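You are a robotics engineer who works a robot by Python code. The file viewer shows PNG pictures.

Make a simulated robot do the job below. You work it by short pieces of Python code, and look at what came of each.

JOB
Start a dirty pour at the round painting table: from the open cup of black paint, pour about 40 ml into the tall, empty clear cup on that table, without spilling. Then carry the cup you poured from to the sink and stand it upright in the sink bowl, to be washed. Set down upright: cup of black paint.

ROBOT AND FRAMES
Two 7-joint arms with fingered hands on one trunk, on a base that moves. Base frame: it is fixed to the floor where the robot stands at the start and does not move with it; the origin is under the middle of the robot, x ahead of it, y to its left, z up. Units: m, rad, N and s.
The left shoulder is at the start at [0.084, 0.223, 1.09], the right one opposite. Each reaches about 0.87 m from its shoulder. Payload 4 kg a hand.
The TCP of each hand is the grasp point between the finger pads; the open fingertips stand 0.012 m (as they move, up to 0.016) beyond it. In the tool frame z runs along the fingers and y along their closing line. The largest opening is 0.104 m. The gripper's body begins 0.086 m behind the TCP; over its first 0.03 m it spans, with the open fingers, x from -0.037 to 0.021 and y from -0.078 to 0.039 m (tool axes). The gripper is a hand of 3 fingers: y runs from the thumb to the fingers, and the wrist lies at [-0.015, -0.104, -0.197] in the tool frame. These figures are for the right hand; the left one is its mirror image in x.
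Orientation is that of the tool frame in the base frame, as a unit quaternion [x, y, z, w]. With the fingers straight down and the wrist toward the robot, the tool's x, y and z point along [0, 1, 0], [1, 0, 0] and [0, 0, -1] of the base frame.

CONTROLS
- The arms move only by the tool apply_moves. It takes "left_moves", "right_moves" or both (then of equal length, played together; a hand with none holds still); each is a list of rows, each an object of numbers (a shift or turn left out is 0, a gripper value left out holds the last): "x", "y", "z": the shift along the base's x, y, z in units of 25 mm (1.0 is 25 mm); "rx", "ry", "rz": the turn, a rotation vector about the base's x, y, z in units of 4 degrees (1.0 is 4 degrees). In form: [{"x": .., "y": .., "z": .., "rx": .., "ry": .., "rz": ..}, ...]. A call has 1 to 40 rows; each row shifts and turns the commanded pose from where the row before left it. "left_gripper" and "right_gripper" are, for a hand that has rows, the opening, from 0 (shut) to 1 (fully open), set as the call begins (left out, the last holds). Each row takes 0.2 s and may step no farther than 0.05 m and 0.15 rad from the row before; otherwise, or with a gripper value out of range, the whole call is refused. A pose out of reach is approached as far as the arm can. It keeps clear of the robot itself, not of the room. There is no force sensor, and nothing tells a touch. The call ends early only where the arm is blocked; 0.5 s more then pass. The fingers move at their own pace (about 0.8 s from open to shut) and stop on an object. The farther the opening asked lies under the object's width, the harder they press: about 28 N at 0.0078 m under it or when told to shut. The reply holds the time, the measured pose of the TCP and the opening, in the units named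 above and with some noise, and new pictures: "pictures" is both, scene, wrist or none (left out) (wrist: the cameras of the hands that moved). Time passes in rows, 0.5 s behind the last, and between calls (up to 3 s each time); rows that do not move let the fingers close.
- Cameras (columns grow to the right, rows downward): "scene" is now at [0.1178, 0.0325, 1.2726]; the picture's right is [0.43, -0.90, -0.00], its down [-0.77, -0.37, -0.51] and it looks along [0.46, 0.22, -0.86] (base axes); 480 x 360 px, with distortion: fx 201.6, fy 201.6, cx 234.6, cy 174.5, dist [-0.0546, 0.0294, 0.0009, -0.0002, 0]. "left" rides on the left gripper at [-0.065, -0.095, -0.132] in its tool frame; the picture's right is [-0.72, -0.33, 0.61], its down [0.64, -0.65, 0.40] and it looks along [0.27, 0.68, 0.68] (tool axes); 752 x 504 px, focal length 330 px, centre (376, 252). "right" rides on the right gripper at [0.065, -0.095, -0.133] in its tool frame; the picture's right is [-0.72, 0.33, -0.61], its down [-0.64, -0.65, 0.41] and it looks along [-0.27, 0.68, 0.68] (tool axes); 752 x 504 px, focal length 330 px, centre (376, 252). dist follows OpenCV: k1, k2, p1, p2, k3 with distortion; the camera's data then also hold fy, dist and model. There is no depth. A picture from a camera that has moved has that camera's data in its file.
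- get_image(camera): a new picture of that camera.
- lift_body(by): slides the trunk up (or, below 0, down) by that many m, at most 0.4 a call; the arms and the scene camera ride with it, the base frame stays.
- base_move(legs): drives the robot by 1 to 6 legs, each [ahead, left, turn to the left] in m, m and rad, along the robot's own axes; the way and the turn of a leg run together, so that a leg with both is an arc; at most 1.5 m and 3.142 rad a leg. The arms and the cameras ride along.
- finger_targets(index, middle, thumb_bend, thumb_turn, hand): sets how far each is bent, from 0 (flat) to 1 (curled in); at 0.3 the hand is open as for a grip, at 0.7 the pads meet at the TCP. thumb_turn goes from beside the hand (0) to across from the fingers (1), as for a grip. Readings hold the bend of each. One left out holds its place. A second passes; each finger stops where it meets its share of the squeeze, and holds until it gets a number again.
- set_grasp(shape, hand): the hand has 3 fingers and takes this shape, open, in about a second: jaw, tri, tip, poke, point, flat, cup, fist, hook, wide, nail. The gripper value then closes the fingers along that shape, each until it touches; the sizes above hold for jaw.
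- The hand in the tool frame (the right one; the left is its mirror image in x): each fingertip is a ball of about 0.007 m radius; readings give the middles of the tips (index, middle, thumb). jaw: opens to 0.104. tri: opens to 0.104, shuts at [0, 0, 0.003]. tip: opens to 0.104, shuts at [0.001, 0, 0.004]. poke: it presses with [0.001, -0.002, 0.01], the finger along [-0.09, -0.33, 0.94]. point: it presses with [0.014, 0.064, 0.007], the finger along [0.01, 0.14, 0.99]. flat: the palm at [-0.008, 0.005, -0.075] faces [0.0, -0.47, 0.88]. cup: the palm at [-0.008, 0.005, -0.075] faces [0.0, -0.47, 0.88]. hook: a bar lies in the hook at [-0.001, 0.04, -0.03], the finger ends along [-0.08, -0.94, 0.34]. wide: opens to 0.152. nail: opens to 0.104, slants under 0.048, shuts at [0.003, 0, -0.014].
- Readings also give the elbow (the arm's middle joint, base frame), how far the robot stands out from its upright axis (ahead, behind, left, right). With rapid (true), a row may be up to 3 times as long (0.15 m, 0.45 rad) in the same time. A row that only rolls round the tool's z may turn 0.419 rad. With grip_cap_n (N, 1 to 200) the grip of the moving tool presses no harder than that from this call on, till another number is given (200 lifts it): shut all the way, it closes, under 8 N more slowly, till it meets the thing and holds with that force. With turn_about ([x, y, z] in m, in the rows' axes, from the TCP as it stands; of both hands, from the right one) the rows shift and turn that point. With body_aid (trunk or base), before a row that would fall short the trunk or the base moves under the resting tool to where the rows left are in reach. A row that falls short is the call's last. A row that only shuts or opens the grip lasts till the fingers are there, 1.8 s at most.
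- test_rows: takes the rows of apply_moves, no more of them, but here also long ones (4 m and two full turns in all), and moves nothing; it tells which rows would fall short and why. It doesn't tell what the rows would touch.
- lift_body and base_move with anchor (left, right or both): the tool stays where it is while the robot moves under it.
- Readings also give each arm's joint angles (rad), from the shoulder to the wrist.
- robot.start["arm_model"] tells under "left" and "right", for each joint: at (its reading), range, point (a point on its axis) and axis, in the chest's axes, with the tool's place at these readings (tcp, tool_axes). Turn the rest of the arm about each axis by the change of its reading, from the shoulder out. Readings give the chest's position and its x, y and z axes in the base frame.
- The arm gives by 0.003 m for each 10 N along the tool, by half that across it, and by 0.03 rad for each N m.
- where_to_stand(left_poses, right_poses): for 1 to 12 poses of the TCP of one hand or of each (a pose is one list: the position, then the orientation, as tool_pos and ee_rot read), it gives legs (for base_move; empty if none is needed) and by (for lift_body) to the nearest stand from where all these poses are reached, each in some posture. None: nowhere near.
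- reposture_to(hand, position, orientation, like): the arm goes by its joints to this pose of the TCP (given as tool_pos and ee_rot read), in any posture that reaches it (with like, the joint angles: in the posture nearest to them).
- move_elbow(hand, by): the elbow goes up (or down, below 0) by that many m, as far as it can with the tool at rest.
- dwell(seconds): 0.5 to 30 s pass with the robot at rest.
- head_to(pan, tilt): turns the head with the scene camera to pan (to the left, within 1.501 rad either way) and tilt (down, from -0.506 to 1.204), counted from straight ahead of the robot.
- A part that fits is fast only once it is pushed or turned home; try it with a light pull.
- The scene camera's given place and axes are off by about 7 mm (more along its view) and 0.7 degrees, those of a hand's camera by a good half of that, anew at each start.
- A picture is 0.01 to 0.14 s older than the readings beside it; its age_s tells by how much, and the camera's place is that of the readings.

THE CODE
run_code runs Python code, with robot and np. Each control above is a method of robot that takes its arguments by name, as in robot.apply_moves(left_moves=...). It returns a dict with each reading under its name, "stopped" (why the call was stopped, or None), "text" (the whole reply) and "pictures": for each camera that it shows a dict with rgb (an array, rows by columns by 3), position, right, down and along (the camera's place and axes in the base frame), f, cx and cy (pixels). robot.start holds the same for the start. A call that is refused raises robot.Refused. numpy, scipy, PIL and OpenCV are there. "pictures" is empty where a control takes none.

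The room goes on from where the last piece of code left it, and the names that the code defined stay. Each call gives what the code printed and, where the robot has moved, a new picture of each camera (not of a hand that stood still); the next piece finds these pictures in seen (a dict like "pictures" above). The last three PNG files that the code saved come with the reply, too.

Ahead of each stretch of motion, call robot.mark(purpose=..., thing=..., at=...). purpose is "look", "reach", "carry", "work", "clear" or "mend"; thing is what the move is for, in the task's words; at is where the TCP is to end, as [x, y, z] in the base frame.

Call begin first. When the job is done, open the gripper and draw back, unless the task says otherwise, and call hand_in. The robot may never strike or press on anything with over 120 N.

Request:
begin()

```text
The code runs in /workdir/runs/start0.
t: 0.0
left_tool_pos: [0.4762, 0.3838, 1.1456]
left_ee_rot: [0.707, 0.707, -0.002, 0.001]
left_finger_gap: 0.1035
left_shape: jaw
left_bend: [0.3, 0.3, 0.3, 0.97]
left_fingertips: [[-0.006, 0.0583, 0.0033], [0.0112, 0.0585, 0.0044], [-0.0001, -0.0593, 0.0022]]
left_joint angles: [0.744, 1.497, 0.113, 1.904, 1.503, -1.791, 0.525]
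left_elbow: [0.1824, 0.5279, 1.1192]
right_tool_pos: [0.4985, -0.1075, 1.1384]
right_ee_rot: [0.707, 0.707, -0.001, 0.0]
right_finger_gap: 0.1038
right_shape: jaw
right_bend: [0.3, 0.3, 0.3, 0.97]
right_fingertips: [[0.0058, 0.0579, 0.003], [-0.0103, 0.0591, 0.0039], [-0.0007, -0.0594, 0.0013]]
right_joint angles: [1.604, 1.061, -0.761, 2.019, -1.731, 1.841, -1.908]
right_elbow: [0.3359, -0.4052, 1.1949]
trunk travel left (down, up): [-0.5, 0.44]
robot x, y, heading: [0.0039, 0.0002, -0.004]
stands out: [0.574, 0.305, 0.601, 0.479]
chest position: [0.0032, 0.0015, 1.0848]
chest axes: [[1.0, 0.0, -0.0023], [0.0, 1.0, -0.001], [0.0023, 0.001, 1.0]]
head pan, tilt: [0.449, 1.03]
at 0 s; pictures: scene, right, left
```

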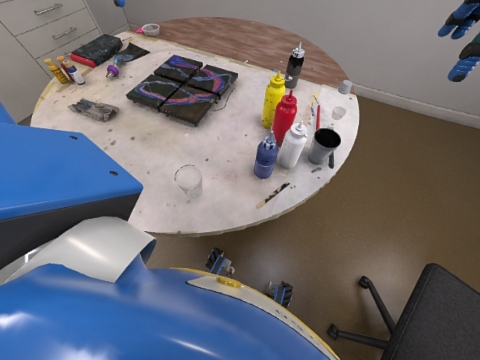

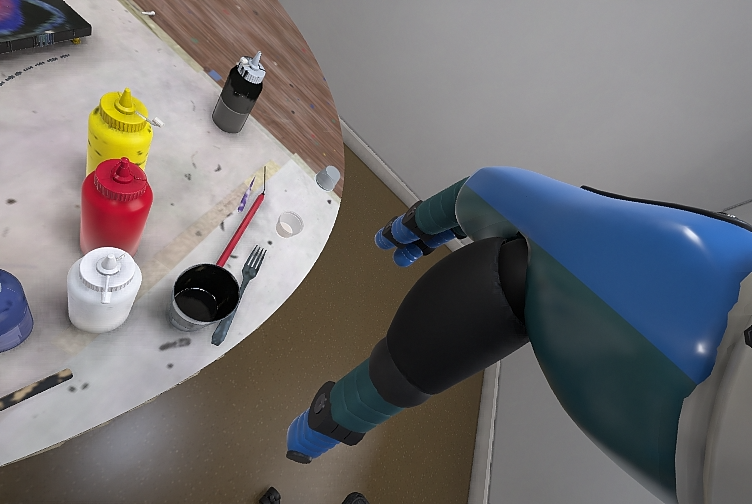

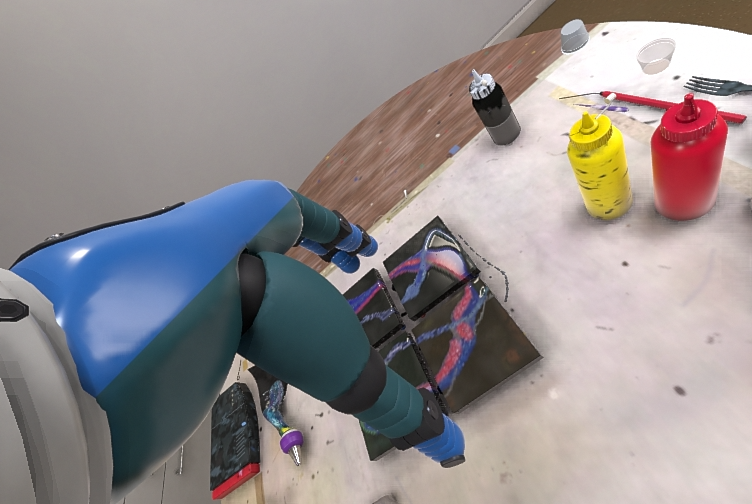

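```python
import numpy as np, cv2, json
from PIL import Image
s=robot.start
print(s.keys())
for k,v in s.items():
    if k not in('pictures','text'): print(k,v)
for c,p in s['pictures'].items():
    print(c,{k:(v if k!='rgb' else v.shape) for k,v in p.items()})
im=Image.fromarray(s['pictures']['scene']['rgb']).resize((1440,1080),Image.LANCZOS); im.save('scene0.png')
print([a for a in dir(robot) if not a.startswith('_')])
```

```text
dict_keys(['stopped', 'text', 't', 'left_tool_pos', 'left_ee_rot', 'left_finger_gap', 'left_shape', 'left_bend', 'left_fingertips', 'left_joint angles', 'left_elbow', 'right_tool_pos', 'right_ee_rot', 'right_finger_gap', 'right_shape', 'right_bend', 'right_fingertips', 'right_joint angles', 'right_elbow', 'trunk travel left (down, up)', 'robot x, y, heading', 'stands out', 'chest position', 'chest axes', 'head pan, tilt', 'pictures', 'arm_model'])
stopped None
t 0.0
left_tool_pos [0.4762, 0.3838, 1.1456]
left_ee_rot [0.707, 0.707, -0.002, 0.001]
left_finger_gap 0.1035
left_shape jaw
left_bend [0.3, 0.3, 0.3, 0.97]
left_fingertips [[-0.006, 0.0583, 0.0033], [0.0112, 0.0585, 0.0044], [-0.0001, -0.0593, 0.0022]]
left_joint angles [0.744, 1.497, 0.113, 1.904, 1.503, -1.791, 0.525]
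left_elbow [0.1824, 0.5279, 1.1192]
right_tool_pos [0.4985, -0.1075, 1.1384]
right_ee_rot [0.707, 0.707, -0.001, 0.0]
right_finger_gap 0.1038
right_shape jaw
right_bend [0.3, 0.3, 0.3, 0.97]
right_fingertips [[0.0058, 0.0579, 0.003], [-0.0103, 0.0591, 0.0039], [-0.0007, -0.0594, 0.0013]]
right_joint angles [1.604, 1.061, -0.761, 2.019, -1.731, 1.841, -1.908]
right_elbow [0.3359, -0.4052, 1.1949]
trunk travel left (down, up) [-0.5, 0.44]
robot x, y, heading [0.0039, 0.0002, -0.004]
stands out [0.574, 0.305, 0.601, 0.479]
chest position [0.0032, 0.0015, 1.0848]
chest axes [[1.0, 0.0, -0.0023], [0.0, 1.0, -0.001], [0.0023, 0.001, 1.0]]
head pan, tilt [0.449, 1.03]
arm_model {'left': {'at': [0.74281, 1.49714, 0.11414, 1.90398, 1.5022, -1.79018, 0.52482], 'range': [[-1.15192, 2.96706], [-0.40143, 2.56563], [-2.56563, 2.56563], [0.03491, 2.51327], [-2.86234, 2.86234], [-2.00713, 2.00713], [-3.00197, 3.00197]], 'point': [[0.0675, 0.1539, 0.0012], [0.0815, 0.2223, 0.0065], [0.1052, 0.3153, 0.0084], [0.1802, 0.5268, 0.0347], [0.2491, 0.5024, 0.1125], [0.367, 0.3959, 0.2612], [0.4002, 0.396, 0.2174]], 'axis': [[0.0007, -0.955, -0.2965], [0.7351, -0.2005, 0.6476], [-0.2468, -0.9689, -0.0198], [0.7111, -0.1671, -0.683], [-0.5415, 0.4894, -0.6835], [-0.3987, -0.8653, -0.3038], [-0.6046, -0.001, 0.7965]], 'slides': [False, False, False, False, False, False, False], 'tcp': [0.4721, 0.381, 0.0643], 'tool_axes': [[-0.0004, 1.0, 0.001], [1.0, 0.0004, 0.0035], [0.0035, 0.001, -1.0]]}, 'right': {'at': [1.60396, 1.06081, -0.76044, 2.01917, -1.73206, 1.84202, -1.90799], 'range': [[-1.15192, 2.96706], [-0.40143, 2.56563], [-2.56563, 2.56563], [0.03491, 2.51327], [-2.86234, 2.86234], [-2.00713, 2.00713], [-3.00197, 3.00197]], 'point': [[0.0675, -0.1561, 0.0009], [0.0882, -0.2198, 0.0213], [0.1576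, -0.2824, 0.0431], [0.3331, -0.4075, 0.111], [0.3679, -0.323, 0.1661], [0.3878, -0.1253, 0.2546], [0.4211, -0.1252, 0.2108]], 'axis': [[-0.0007, -0.9556, 0.2946], [0.0354, -0.2944, -0.955], [0.7234, -0.6518, 0.2277], [-0.524, -0.3035, 0.7958], [0.0916, 0.9089, 0.4069], [-0.7517, 0.331, -0.5704], [0.6047, 0.0009, -0.7964]], 'slides': [False, False, False, False, False, False, False], 'tcp': [0.493, -0.11, 0.0578], 'tool_axes': [[-0.0003, 1.0, 0.0009], [1.0, 0.0003, 0.0037], [0.0037, 0.0009, -1.0]]}}
scene {'position': array([0.1178, 0.0325, 1.2726]), 'right': array([ 4.340e-01, -9.009e-01, -1.000e-04]), 'down': array([-0.7731, -0.3723, -0.5135]), 'along': array([ 0.4626,  0.2229, -0.8581]), 'f': 201.6, 'cx': 234.6, 'cy': 174.5, 'fy': 201.6, 'dist': array([-0.0546,  0.0294,  0.0009, -0.0002,  0.    ]), 'model': 'radial', 'age_s': 0.078, 'rgb': (360, 480, 3)}
right {'position': array([ 0.4038, -0.0447,  1.2718]), 'right': array([ 0.3282, -0.7181,  0.6137]), 'down': array([-0.6523, -0.6422, -0.4027]), 'along': array([ 0.6833, -0.2681, -0.6792]), 'f': 330.2, 'cx': 376.0, 'cy': 252.0, 'age_s': 0.107, 'rgb': (504, 752, 3)}
left {'position': array([0.3834, 0.3188, 1.277 ]), 'right': array([-0.3266, -0.7208, -0.6114]), 'down': array([-0.6536,  0.6394, -0.4048]), 'along': array([ 0.6828,  0.2675, -0.68  ]), 'f': 330.2, 'cx': 376.0, 'cy': 252.0, 'age_s': 0.08, 'rgb': (504, 752, 3)}
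['Refused', 'start']
at 0 s; pictures: scene0.png
```

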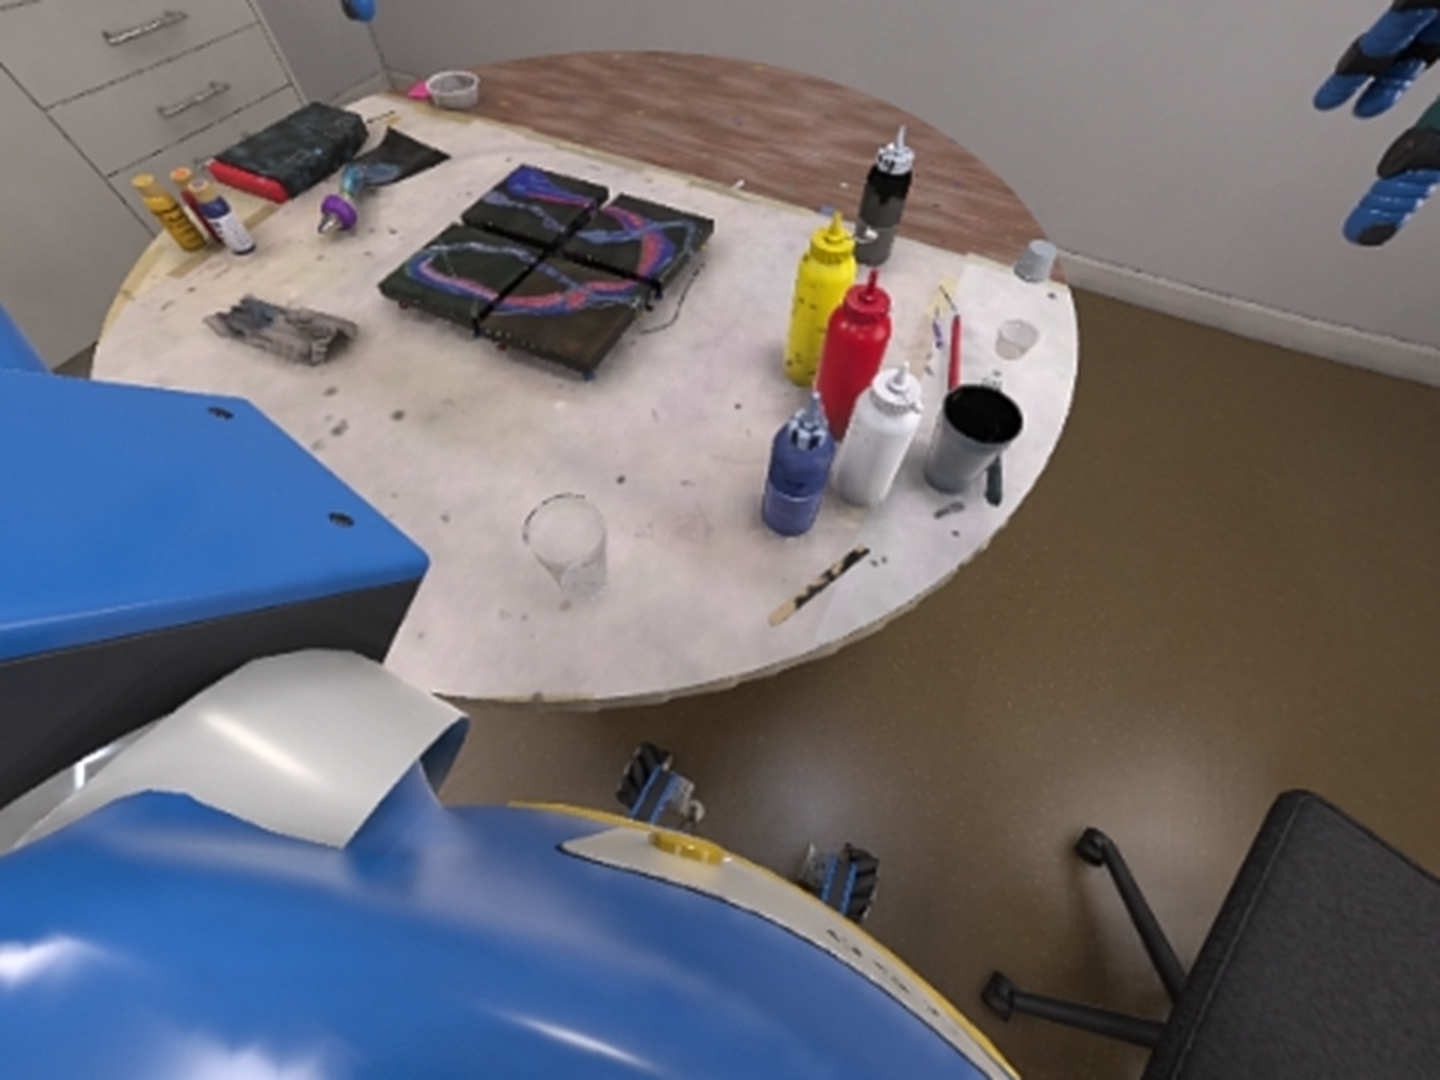

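```python
P0=s['pictures']
def crop(p,box,sc,name,grid=True):
    rgb=p['rgb'] if isinstance(p,dict) else p
    x0,y0,x1,y1=box
    im=cv2.resize(rgb[y0:y1,x0:x1],None,fx=sc,fy=sc,interpolation=cv2.INTER_CUBIC).copy()
    if grid:
        st=10 if sc>=6 else (20 if sc>=3 else 50)
        for x in range((x0+st-1)//st*st,x1,st):
            X=int((x-x0+0.5)*sc); cv2.line(im,(X,0),(X,8),(0,255,0),1); cv2.putText(im,str(x),(X-12,20),0,0.4,(0,255,0),1)
        for y in range((y0+st-1)//st*st,y1,st):
            Y=int((y-y0+0.5)*sc); cv2.line(im,(0,Y),(8,Y),(0,255,0),1); cv2.putText(im,str(y),(10,Y+4),0,0.4,(0,255,0),1)
    Image.fromarray(im).save(name); return im
def ray(p,u,v):
    f=p['f'];fy=p.get('fy',f)
    if 'dist' in p and p['dist'] is not None:
        K=np.array([[f,0,p['cx']],[0,fy,p['cy']],[0,0,1.]])
        x,y=cv2.undistortPoints(np.array([[[u,v]]],float),K,np.array(p['dist'],float))[0,0]
    else: x,y=(u-p['cx'])/f,(v-p['cy'])/fy
    d=np.array(p['right'])*x+np.array(p['down'])*y+np.array(p['along'])
    return np.array(p['position']),d/np.linalg.norm(d)
def onz(p,u,v,z):
    o,d=ray(p,u,v); return o+d*(z-o[2])/d[2]
def proj(p,X):
    X=np.atleast_2d(X)-np.array(p['position'])
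    c=np.stack([X@p['right'],X@p['down'],X@p['along']],1)
    x=c[:,0]/c[:,2];y=c[:,1]/c[:,2]
    if 'dist' in p and p['dist'] is not None:
        k1,k2,p1,p2,k3=p['dist'];r2=x*x+y*y;k=1+k1*r2+k2*r2**2+k3*r2**3
        x,y=x*k+2*p1*x*y+p2*(r2+2*x*x),y*k+p1*(r2+2*y*y)+2*p2*x*y
    return np.stack([x*p['f']+p['cx'],y*p.get('fy',p['f'])+p['cy']],1)
def tri(obs):
    A=np.zeros((3,3));b=np.zeros(3);R=[]
    for p,u,v in obs:
        o,d=ray(p,u,v);M=np.eye(3)-np.outer(d,d);A+=M;b+=M@o;R.append((o,M))
    X=np.linalg.solve(A,b)
    return X,[float(np.linalg.norm(M@(X-o))) for o,M in R]
crop(P0['right'],(50,140,350,380),4,'a.png')
crop(P0['scene'],(240,30,380,200),7,'b.png')
crop(P0['left'],(452,0,752,240),4,'c.png')
```

```text
at 0 s; pictures: a.png, b.png, c.png
```

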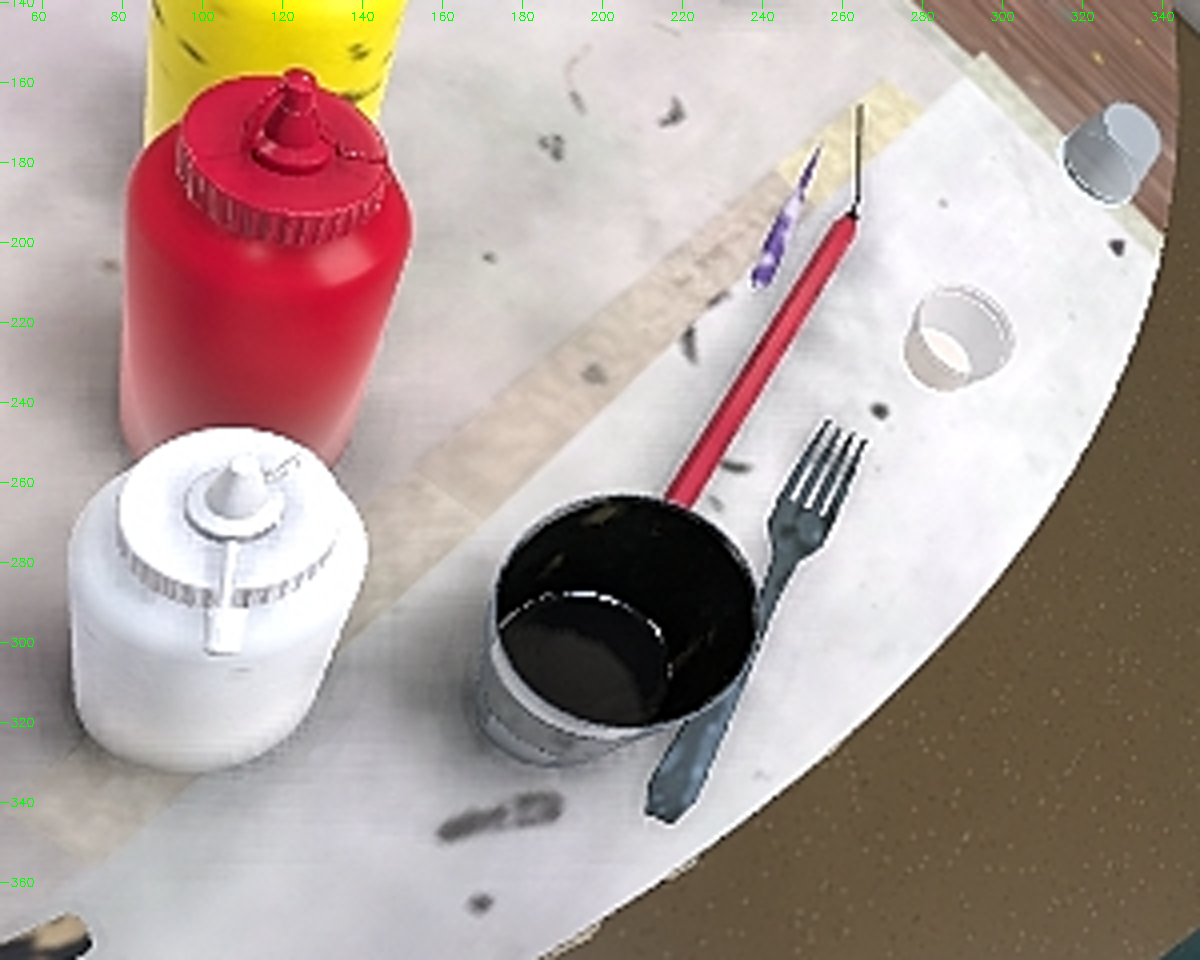

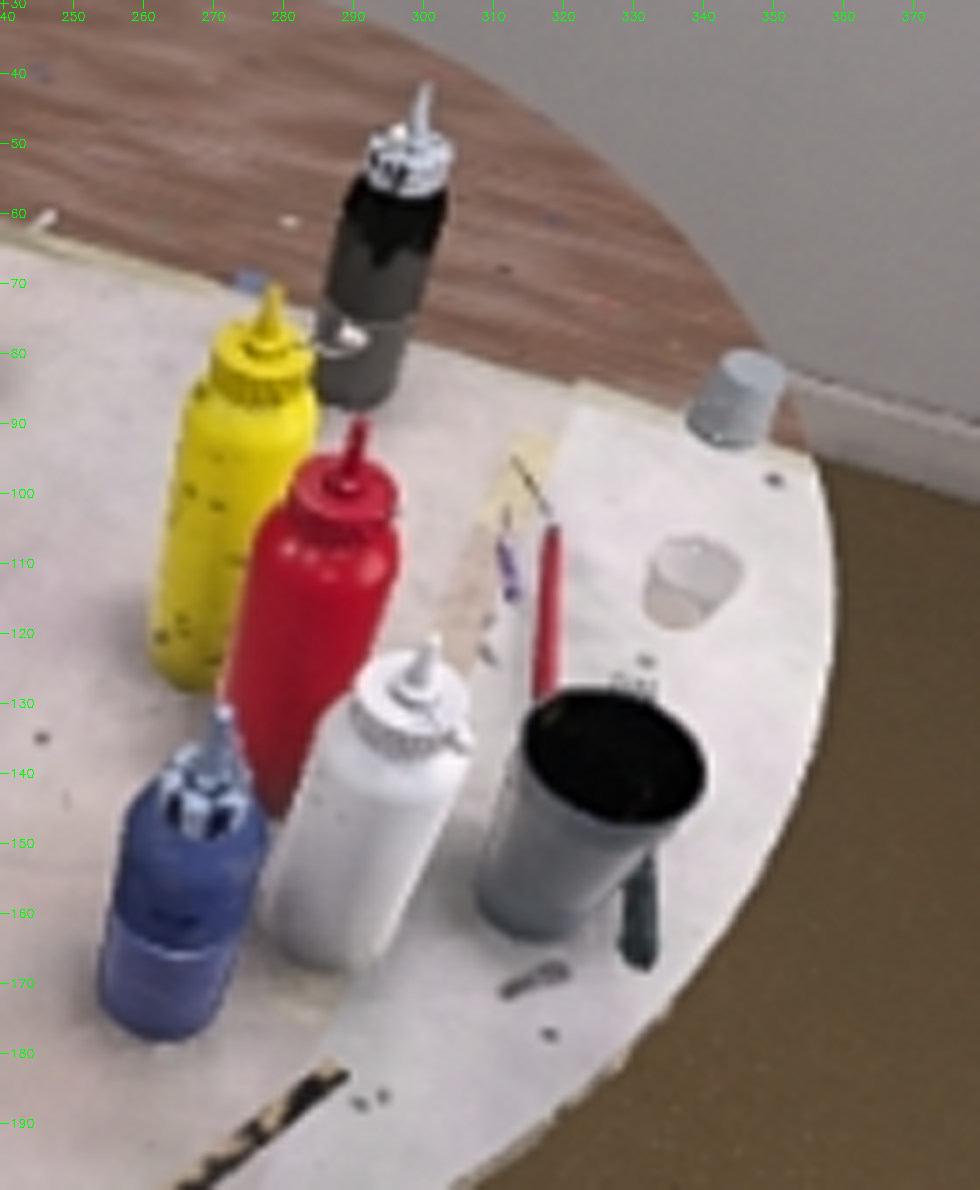

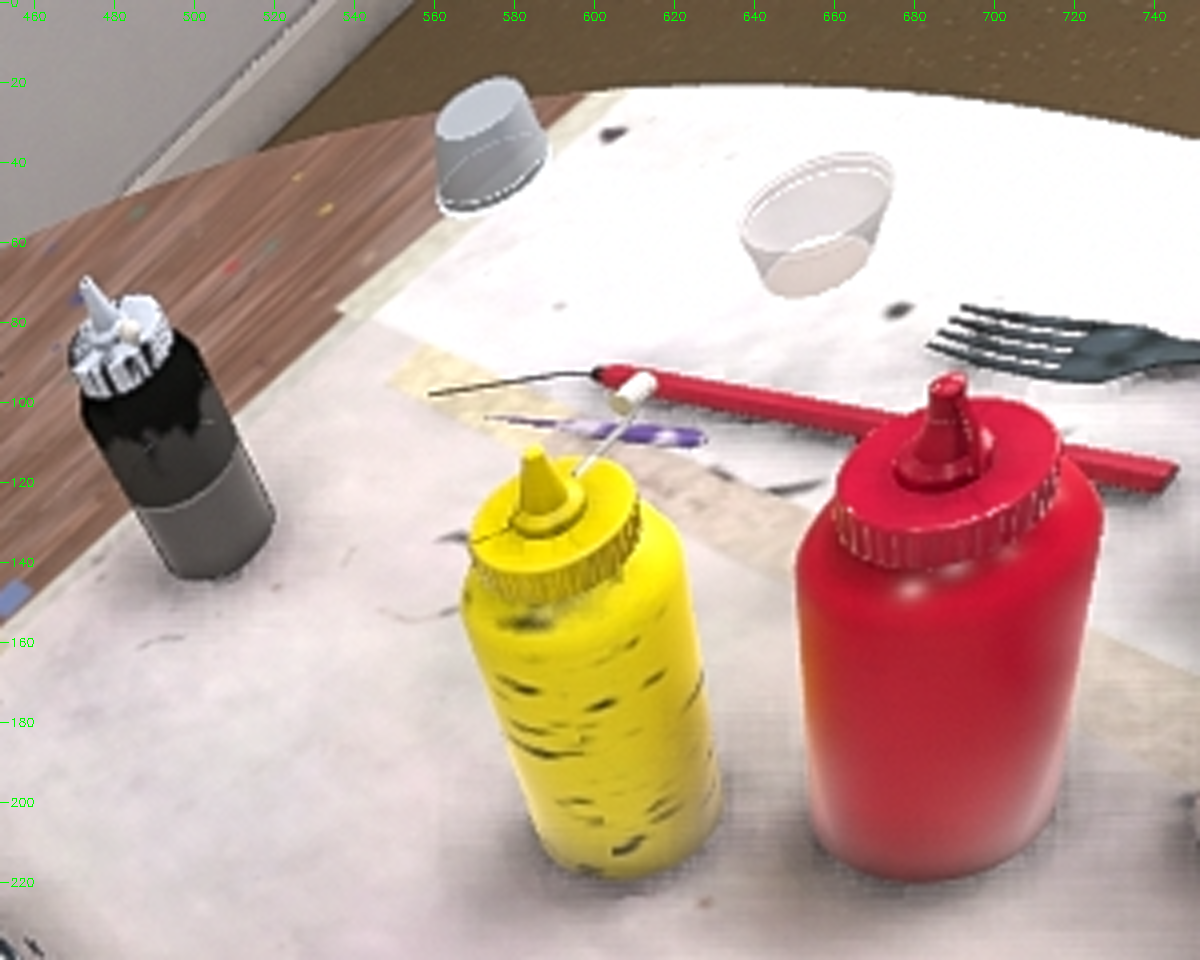

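```python
R_,S_,L_=P0['right'],P0['scene'],P0['left']
pts={'spot1':((328.7,201),(350,98),(604.5,33)),'spot2':((269.3,242),(331.7,124),(676,77)),'ntip':((264.3,165.5),(312.7,94.7),(558.5,98)),'nbase':((262.5,193),(318.5,104.3),(600,92.7)),'redtip':((124.3,158.5),(290.7,89.8),(688.5,93.5)),'yeltip':((127,90),(278.5,70.5),(584.5,111.5)),'whitetip':((111,254),(301.5,120.8),None),'spot3':((169.3,365),(318,177.3),None),'cuprim':((205.8,292.3),(327.2,137.5),None),'forkend':((215,344.5),(331,167.5),None)}
for k,(r,sc,l) in pts.items():
    o=[(R_,*r),(S_,*sc)]
    print(k,'RS',*[np.round(x,4) for x in tri(o)],end=' ')
    if l: print('RL',*[np.round(x,4) for x in tri([(R_,*r),(L_,*l)])],'all',*[np.round(x,4) for x in tri(o+[(L_,*l)])])
    else: print()
crop(S_,(160,150,220,215),14,'b.png')
```

```text
spot1 RS [ 0.993  -0.1011  0.7065] [0.0037 0.0037] RL [ 0.9441 -0.0932  0.7532] [0.0013 0.0013] all [ 0.9521 -0.0973  0.7406] [0.0059 0.0075 0.0041]
spot2 RS [ 0.7858 -0.0584  0.7163] [0.0032 0.0032] RL [ 0.7609 -0.0547  0.7525] [0.001 0.001] all [ 0.7656 -0.058   0.7403] [0.0051 0.0065 0.0042]
ntip RS [0.9297 0.0525 0.7154] [0.005 0.005] RL [0.8914 0.0493 0.7572] [0.0014 0.0014] all [0.8983 0.0477 0.7441] [0.0064 0.0083 0.0044]
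nbase RS [0.8569 0.0143 0.7303] [0.003 0.003] RL [0.8317 0.0136 0.7599] [0.0014 0.0014] all [0.8359 0.0122 0.7509] [0.0046 0.0054 0.0029]
redtip RS [0.6037 0.1026 0.9349] [0.003 0.003] RL [0.5944 0.098  0.9517] [0.0007 0.0007] all [0.5952 0.098  0.9455] [0.0038 0.0056 0.0034]
yeltip RS [0.6682 0.1595 0.9387] [0.003 0.003] RL [0.6567 0.1527 0.9545] [0.0008 0.0008] all [0.6579 0.1534 0.949 ] [0.0036 0.0055 0.0031]
whitetip RS [0.5308 0.046  0.9101] [0.0031 0.0031] 
spot3 RS [ 0.5188 -0.0648  0.7257] [0.0028 0.0028] 
cuprim RS [ 0.5854 -0.0378  0.8327] [0.0031 0.0031] 
forkend RS [ 0.5735 -0.0955  0.7263] [0.002 0.002]
at 0 s; pictures: b.png
```

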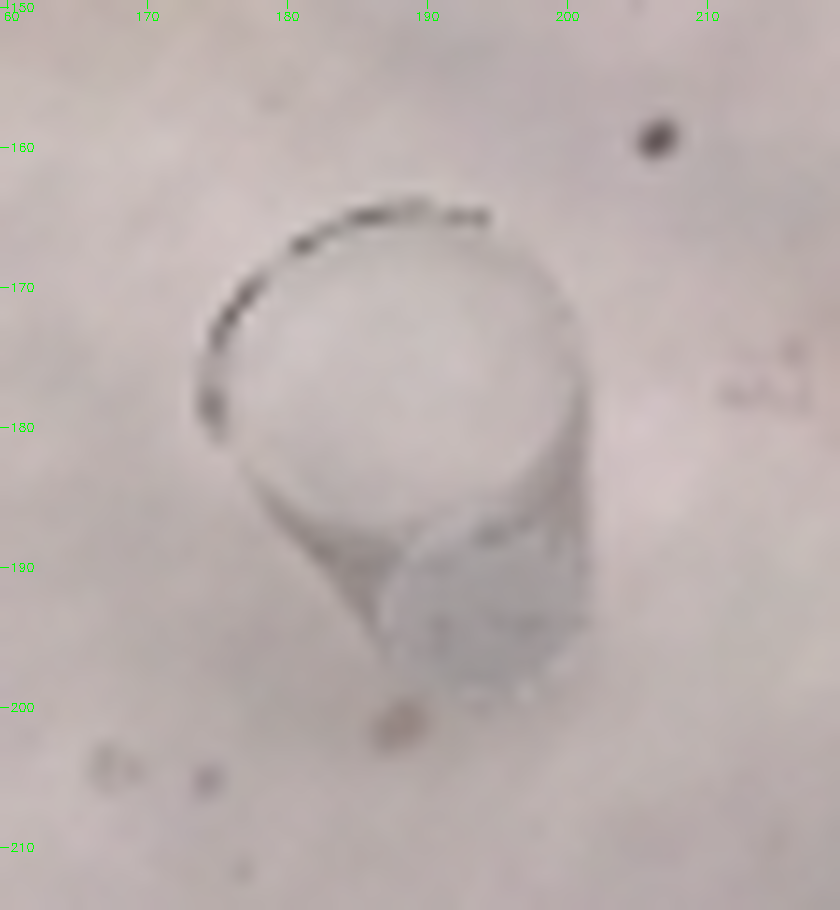

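```python
robot.mark(purpose="look",thing="sink",at=list(s['right_tool_pos']))
r=robot.head_to(pan=1.25,tilt=0.35)
P1=r['pictures']['scene']
print(r['text'])
print({k:v for k,v in P1.items() if k!='rgb'})
crop(P1,(0,0,480,360),3,'a.png')
```

```text
t: 1.5
left_tool_pos: [0.4757, 0.384, 1.146]
left_ee_rot: [0.707, 0.707, -0.002, 0.001]
left_finger_gap: 0.1035
left_shape: jaw
left_bend: [0.3, 0.3, 0.3, 0.97]
left_fingertips: [[-0.006, 0.0583, 0.0033], [0.0112, 0.0585, 0.0044], [-0.0001, -0.0593, 0.0022]]
left_joint angles: [0.742, 1.497, 0.115, 1.902, 1.504, -1.791, 0.524]
left_elbow: [0.1824, 0.5279, 1.1192]
right_tool_pos: [0.4987, -0.1074, 1.1381]
right_ee_rot: [0.707, 0.707, -0.001, 0.0]
right_finger_gap: 0.1038
right_shape: jaw
right_bend: [0.3, 0.3, 0.3, 0.97]
right_fingertips: [[0.0058, 0.0579, 0.003], [-0.0103, 0.0591, 0.0039], [-0.0007, -0.0594, 0.0013]]
right_joint angles: [1.604, 1.059, -0.761, 2.018, -1.733, 1.843, -1.909]
right_elbow: [0.3359, -0.4052, 1.1949]
trunk travel left (down, up): [-0.5, 0.44]
robot x, y, heading: [0.0039, 0.0002, -0.004]
stands out: [0.575, 0.305, 0.601, 0.478]
chest position: [0.0031, 0.0015, 1.0848]
chest axes: [[1.0, 0.0, -0.0022], [0.0, 1.0, -0.001], [0.0022, 0.001, 1.0]]
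head pan, tilt: [1.25, 0.349]
{'position': array([0.0849, 0.097 , 1.3337]), 'right': array([ 0.9487, -0.3162, -0.0018]), 'down': array([-0.1103, -0.3258, -0.939 ]), 'along': array([ 0.2963,  0.891 , -0.3439]), 'f': 201.6, 'cx': 234.6, 'cy': 174.5, 'fy': 201.6, 'dist': array([-0.0546,  0.0294,  0.0009, -0.0002,  0.    ]), 'model': 'radial', 'age_s': 0.105}
at 2 s; pictures: scene, a.png
```

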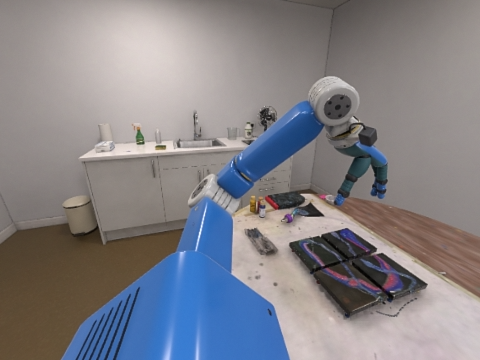

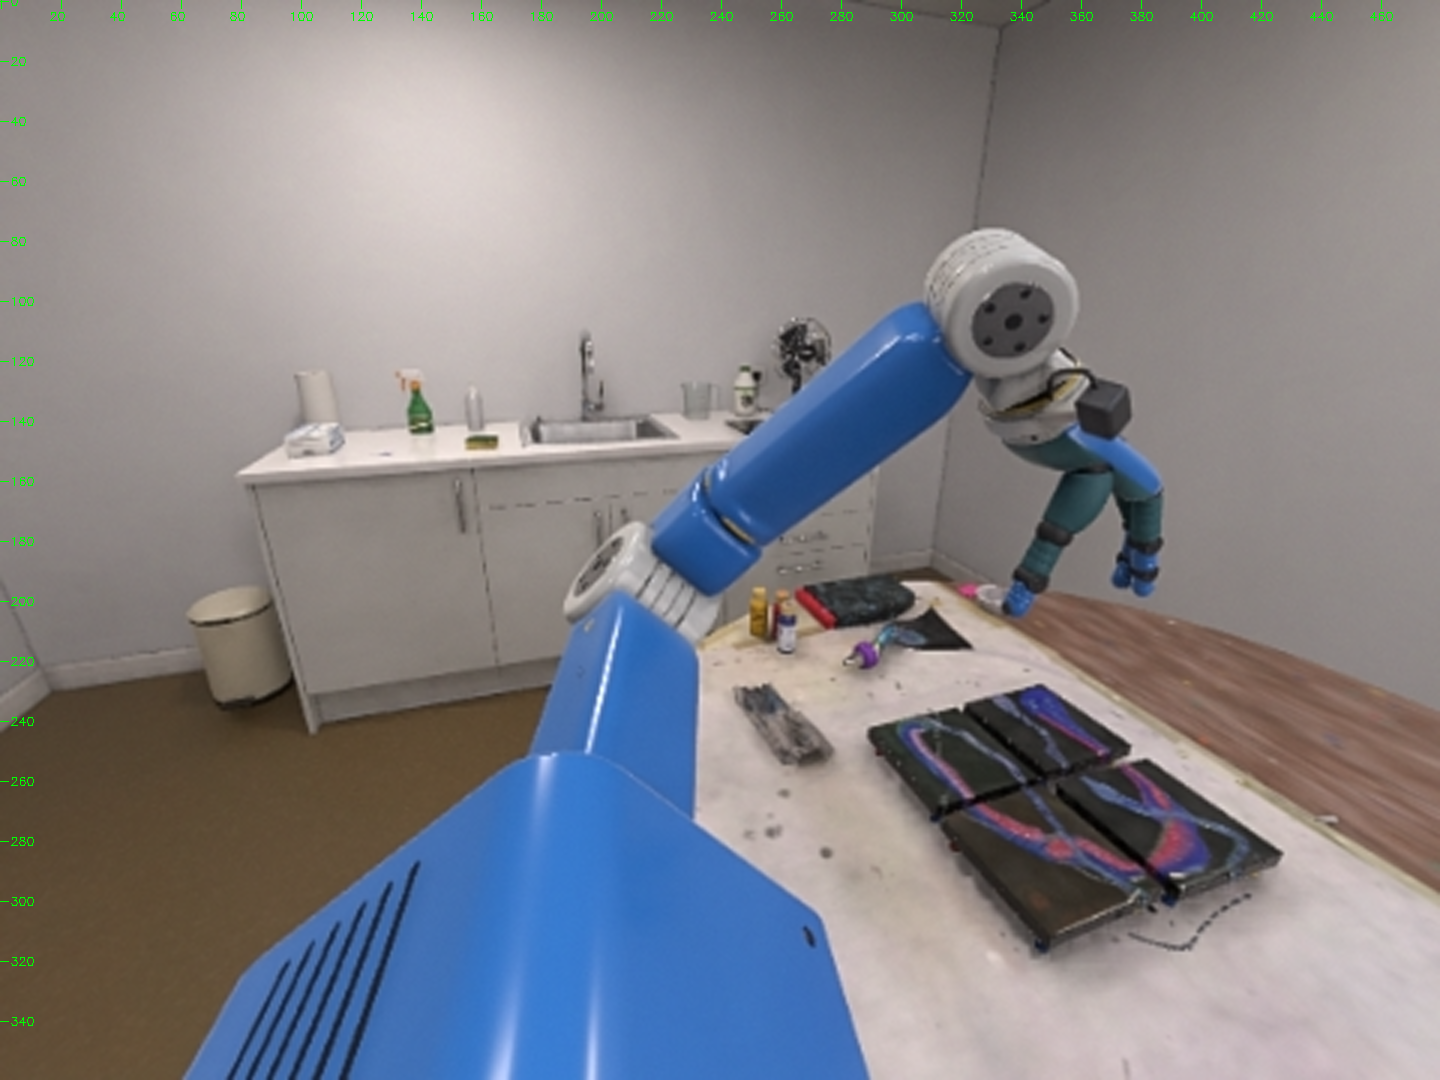

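```python
for n,uv in dict(foot=(104,244),kick1=(106,240),kick2=(183,229),bin=(82,235),wall1=(17,230),wall2=(62,224),corner=(311,190)).items(): print(n,onz(P1,*uv,0).round(3))
for z in (0.85,0.9):
  for n,uv in dict(cfl=(79,158.5),cfr=(240,149),cbl=(94,144),sfl=(173,148.5),sfr=(226,145.5),sbl=(174,140.5),sbr=(215,138.5)).items(): print(z,n,onz(P1,*uv,z).round(3))
E=[(146,231),(180,232),(230,229),(280,212),(320,186),(350,147),(359,117),(350,85),(320,46),(270,24),(210,17),(170,19),(55,78),(31,122)]
Q=np.array([onz(S_,u,v,0.745)[:2] for u,v in E]);print(Q.round(3))
A=np.c_[2*Q,np.ones(len(Q))];x=np.linalg.lstsq(A,(Q**2).sum(1),rcond=None)[0];print(x[:2],np.sqrt(x[2]+x[0]**2+x[1]**2))
crop(P1,(150,100,260,170),10,'a.png')
```

```text
foot [-0.648  2.051  0.   ]
kick1 [-0.645  2.115  0.   ]
kick2 [0.134 2.065 0.   ]
bin [-0.914  2.289  0.   ]
wall1 [-1.635  2.629  0.   ]
wall2 [-1.216  2.605  0.   ]
corner [2.163 2.479 0.   ]
0.85 cfl [-0.723  2.222  0.85 ]
0.85 cfr [0.807 2.083 0.85 ]
0.85 cbl [-0.804  2.96   0.85 ]
0.85 sfl [0.127 2.348 0.85 ]
0.85 sfr [0.715 2.304 0.85 ]
0.85 sbl [0.159 2.838 0.85 ]
0.85 sbr [0.701 2.797 0.85 ]
0.9 cfl [-0.639  2.002  0.9  ]
0.9 cfr [0.732 1.877 0.9  ]
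0.9 cbl [-0.712  2.664  0.9  ]
0.9 sfl [0.122 2.115 0.9  ]
0.9 sfr [0.65  2.076 0.9  ]
0.9 sbl [0.151 2.555 0.9  ]
0.9 sbr [0.637 2.518 0.9  ]
[[ 0.144  0.305]
 [ 0.182  0.222]
 [ 0.246  0.108]
 [ 0.348  0.005]
 [ 0.477 -0.077]
 [ 0.669 -0.135]
 [ 0.834 -0.143]
 [ 1.02  -0.082]
 [ 1.285  0.108]
 [ 1.403  0.425]
 [ 1.333  0.782]
 [ 1.208  0.984]
 [ 0.507  1.104]
 [ 0.279  0.951]]
[0.75963768 0.50653194] 0.6489492625957103
at 2 s; pictures: a.png
```

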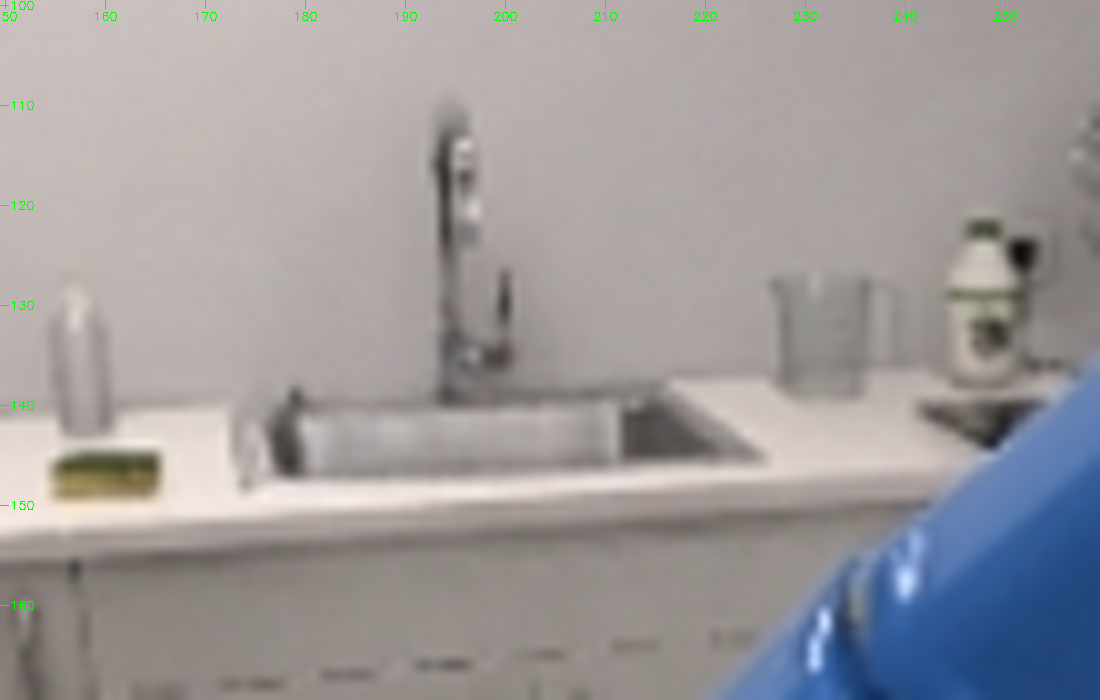

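```python
crop(R_,(160,255,250,340),12,'a.png')
crop(S_,(300,122,348,170),20,'b.png')
r=robot.get_image(camera='right'); print(r.keys())
R1=r['pictures']['right']
crop(np.clip((R1['rgb']/255.)**0.5*255,0,255).astype(np.uint8),(160,255,250,340),12,'c.png')
```

```text
dict_keys(['stopped', 'text', 'taken', 'pictures'])
at 2 s; pictures: a.png, b.png, c.png
```

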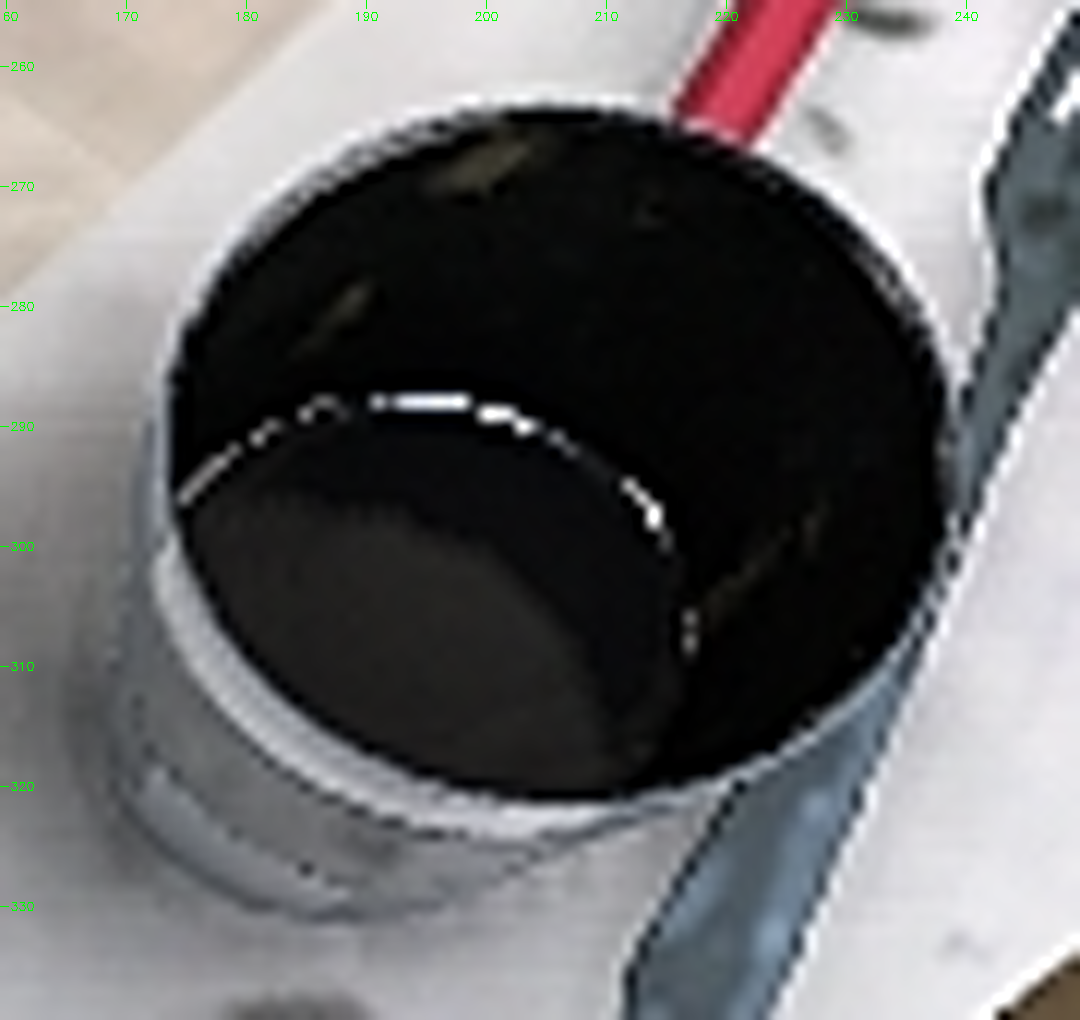

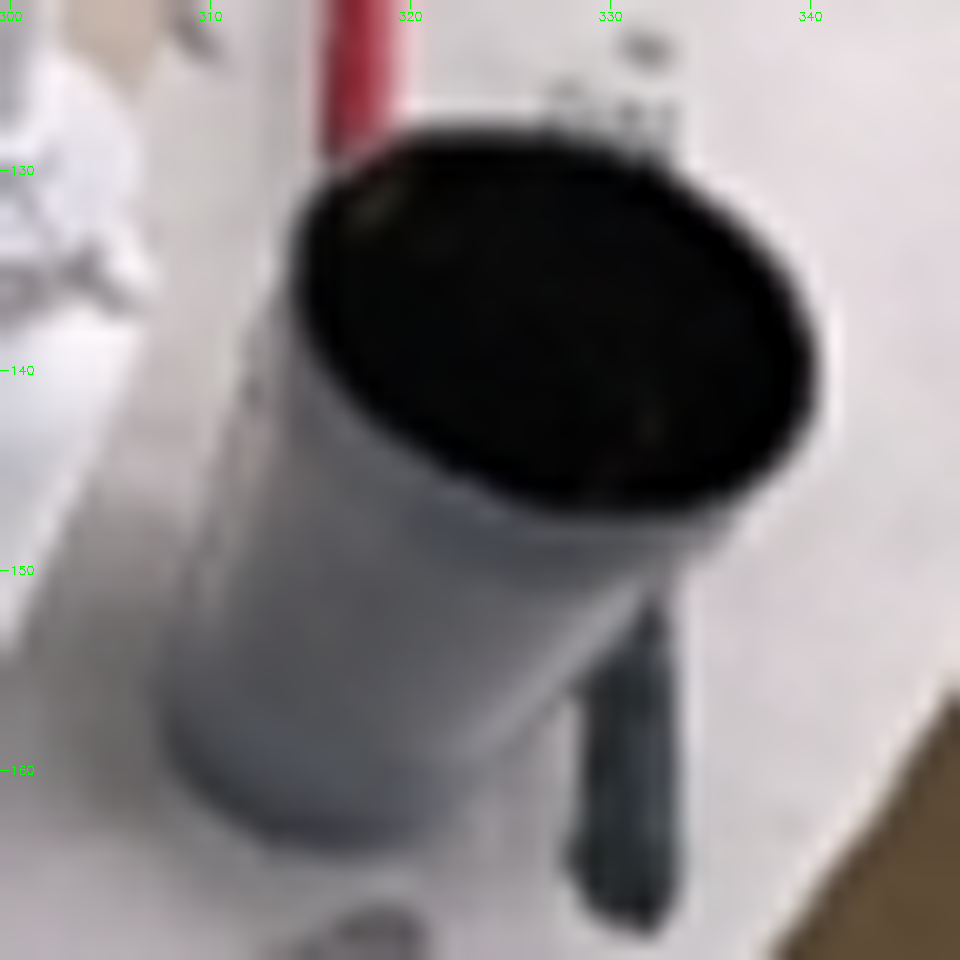

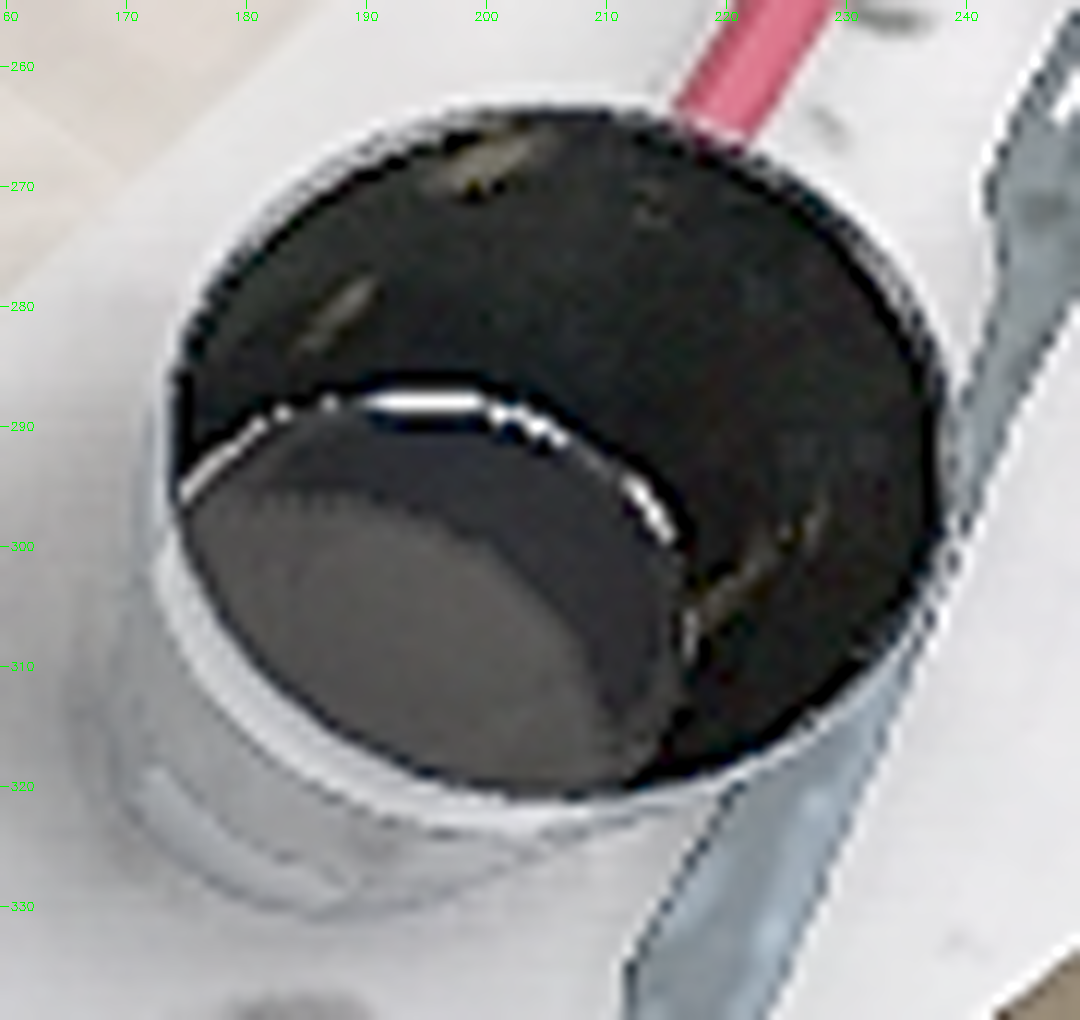

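```python
from scipy.optimize import least_squares
from scipy.spatial.transform import Rotation as Rot
def corr(p,c):
    B=np.array([p['right'],p['down'],p['along']]).T
    B2=B@Rot.from_rotvec(c[3:]).as_matrix()
    q=dict(p);q['position']=np.array(p['position'])+B@c[:3];q['right'],q['down'],q['along']=B2.T
    return q
sig={'scene':np.array([.004,.004,.007,.008,.008,.008]),'right':np.array([.0025,.0025,.004,.0045,.0045,.0045]),'left':np.array([.0025,.0025,.004,.0045,.0045,.0045])}
crop(L_,(380,200,752,504),3,'a.png')
crop(S_,(150,40,300,215),6,'b.png')
crop(R_,(0,0,300,200),4,'c.png')
```

```text
at 2 s; pictures: a.png, b.png, c.png
```

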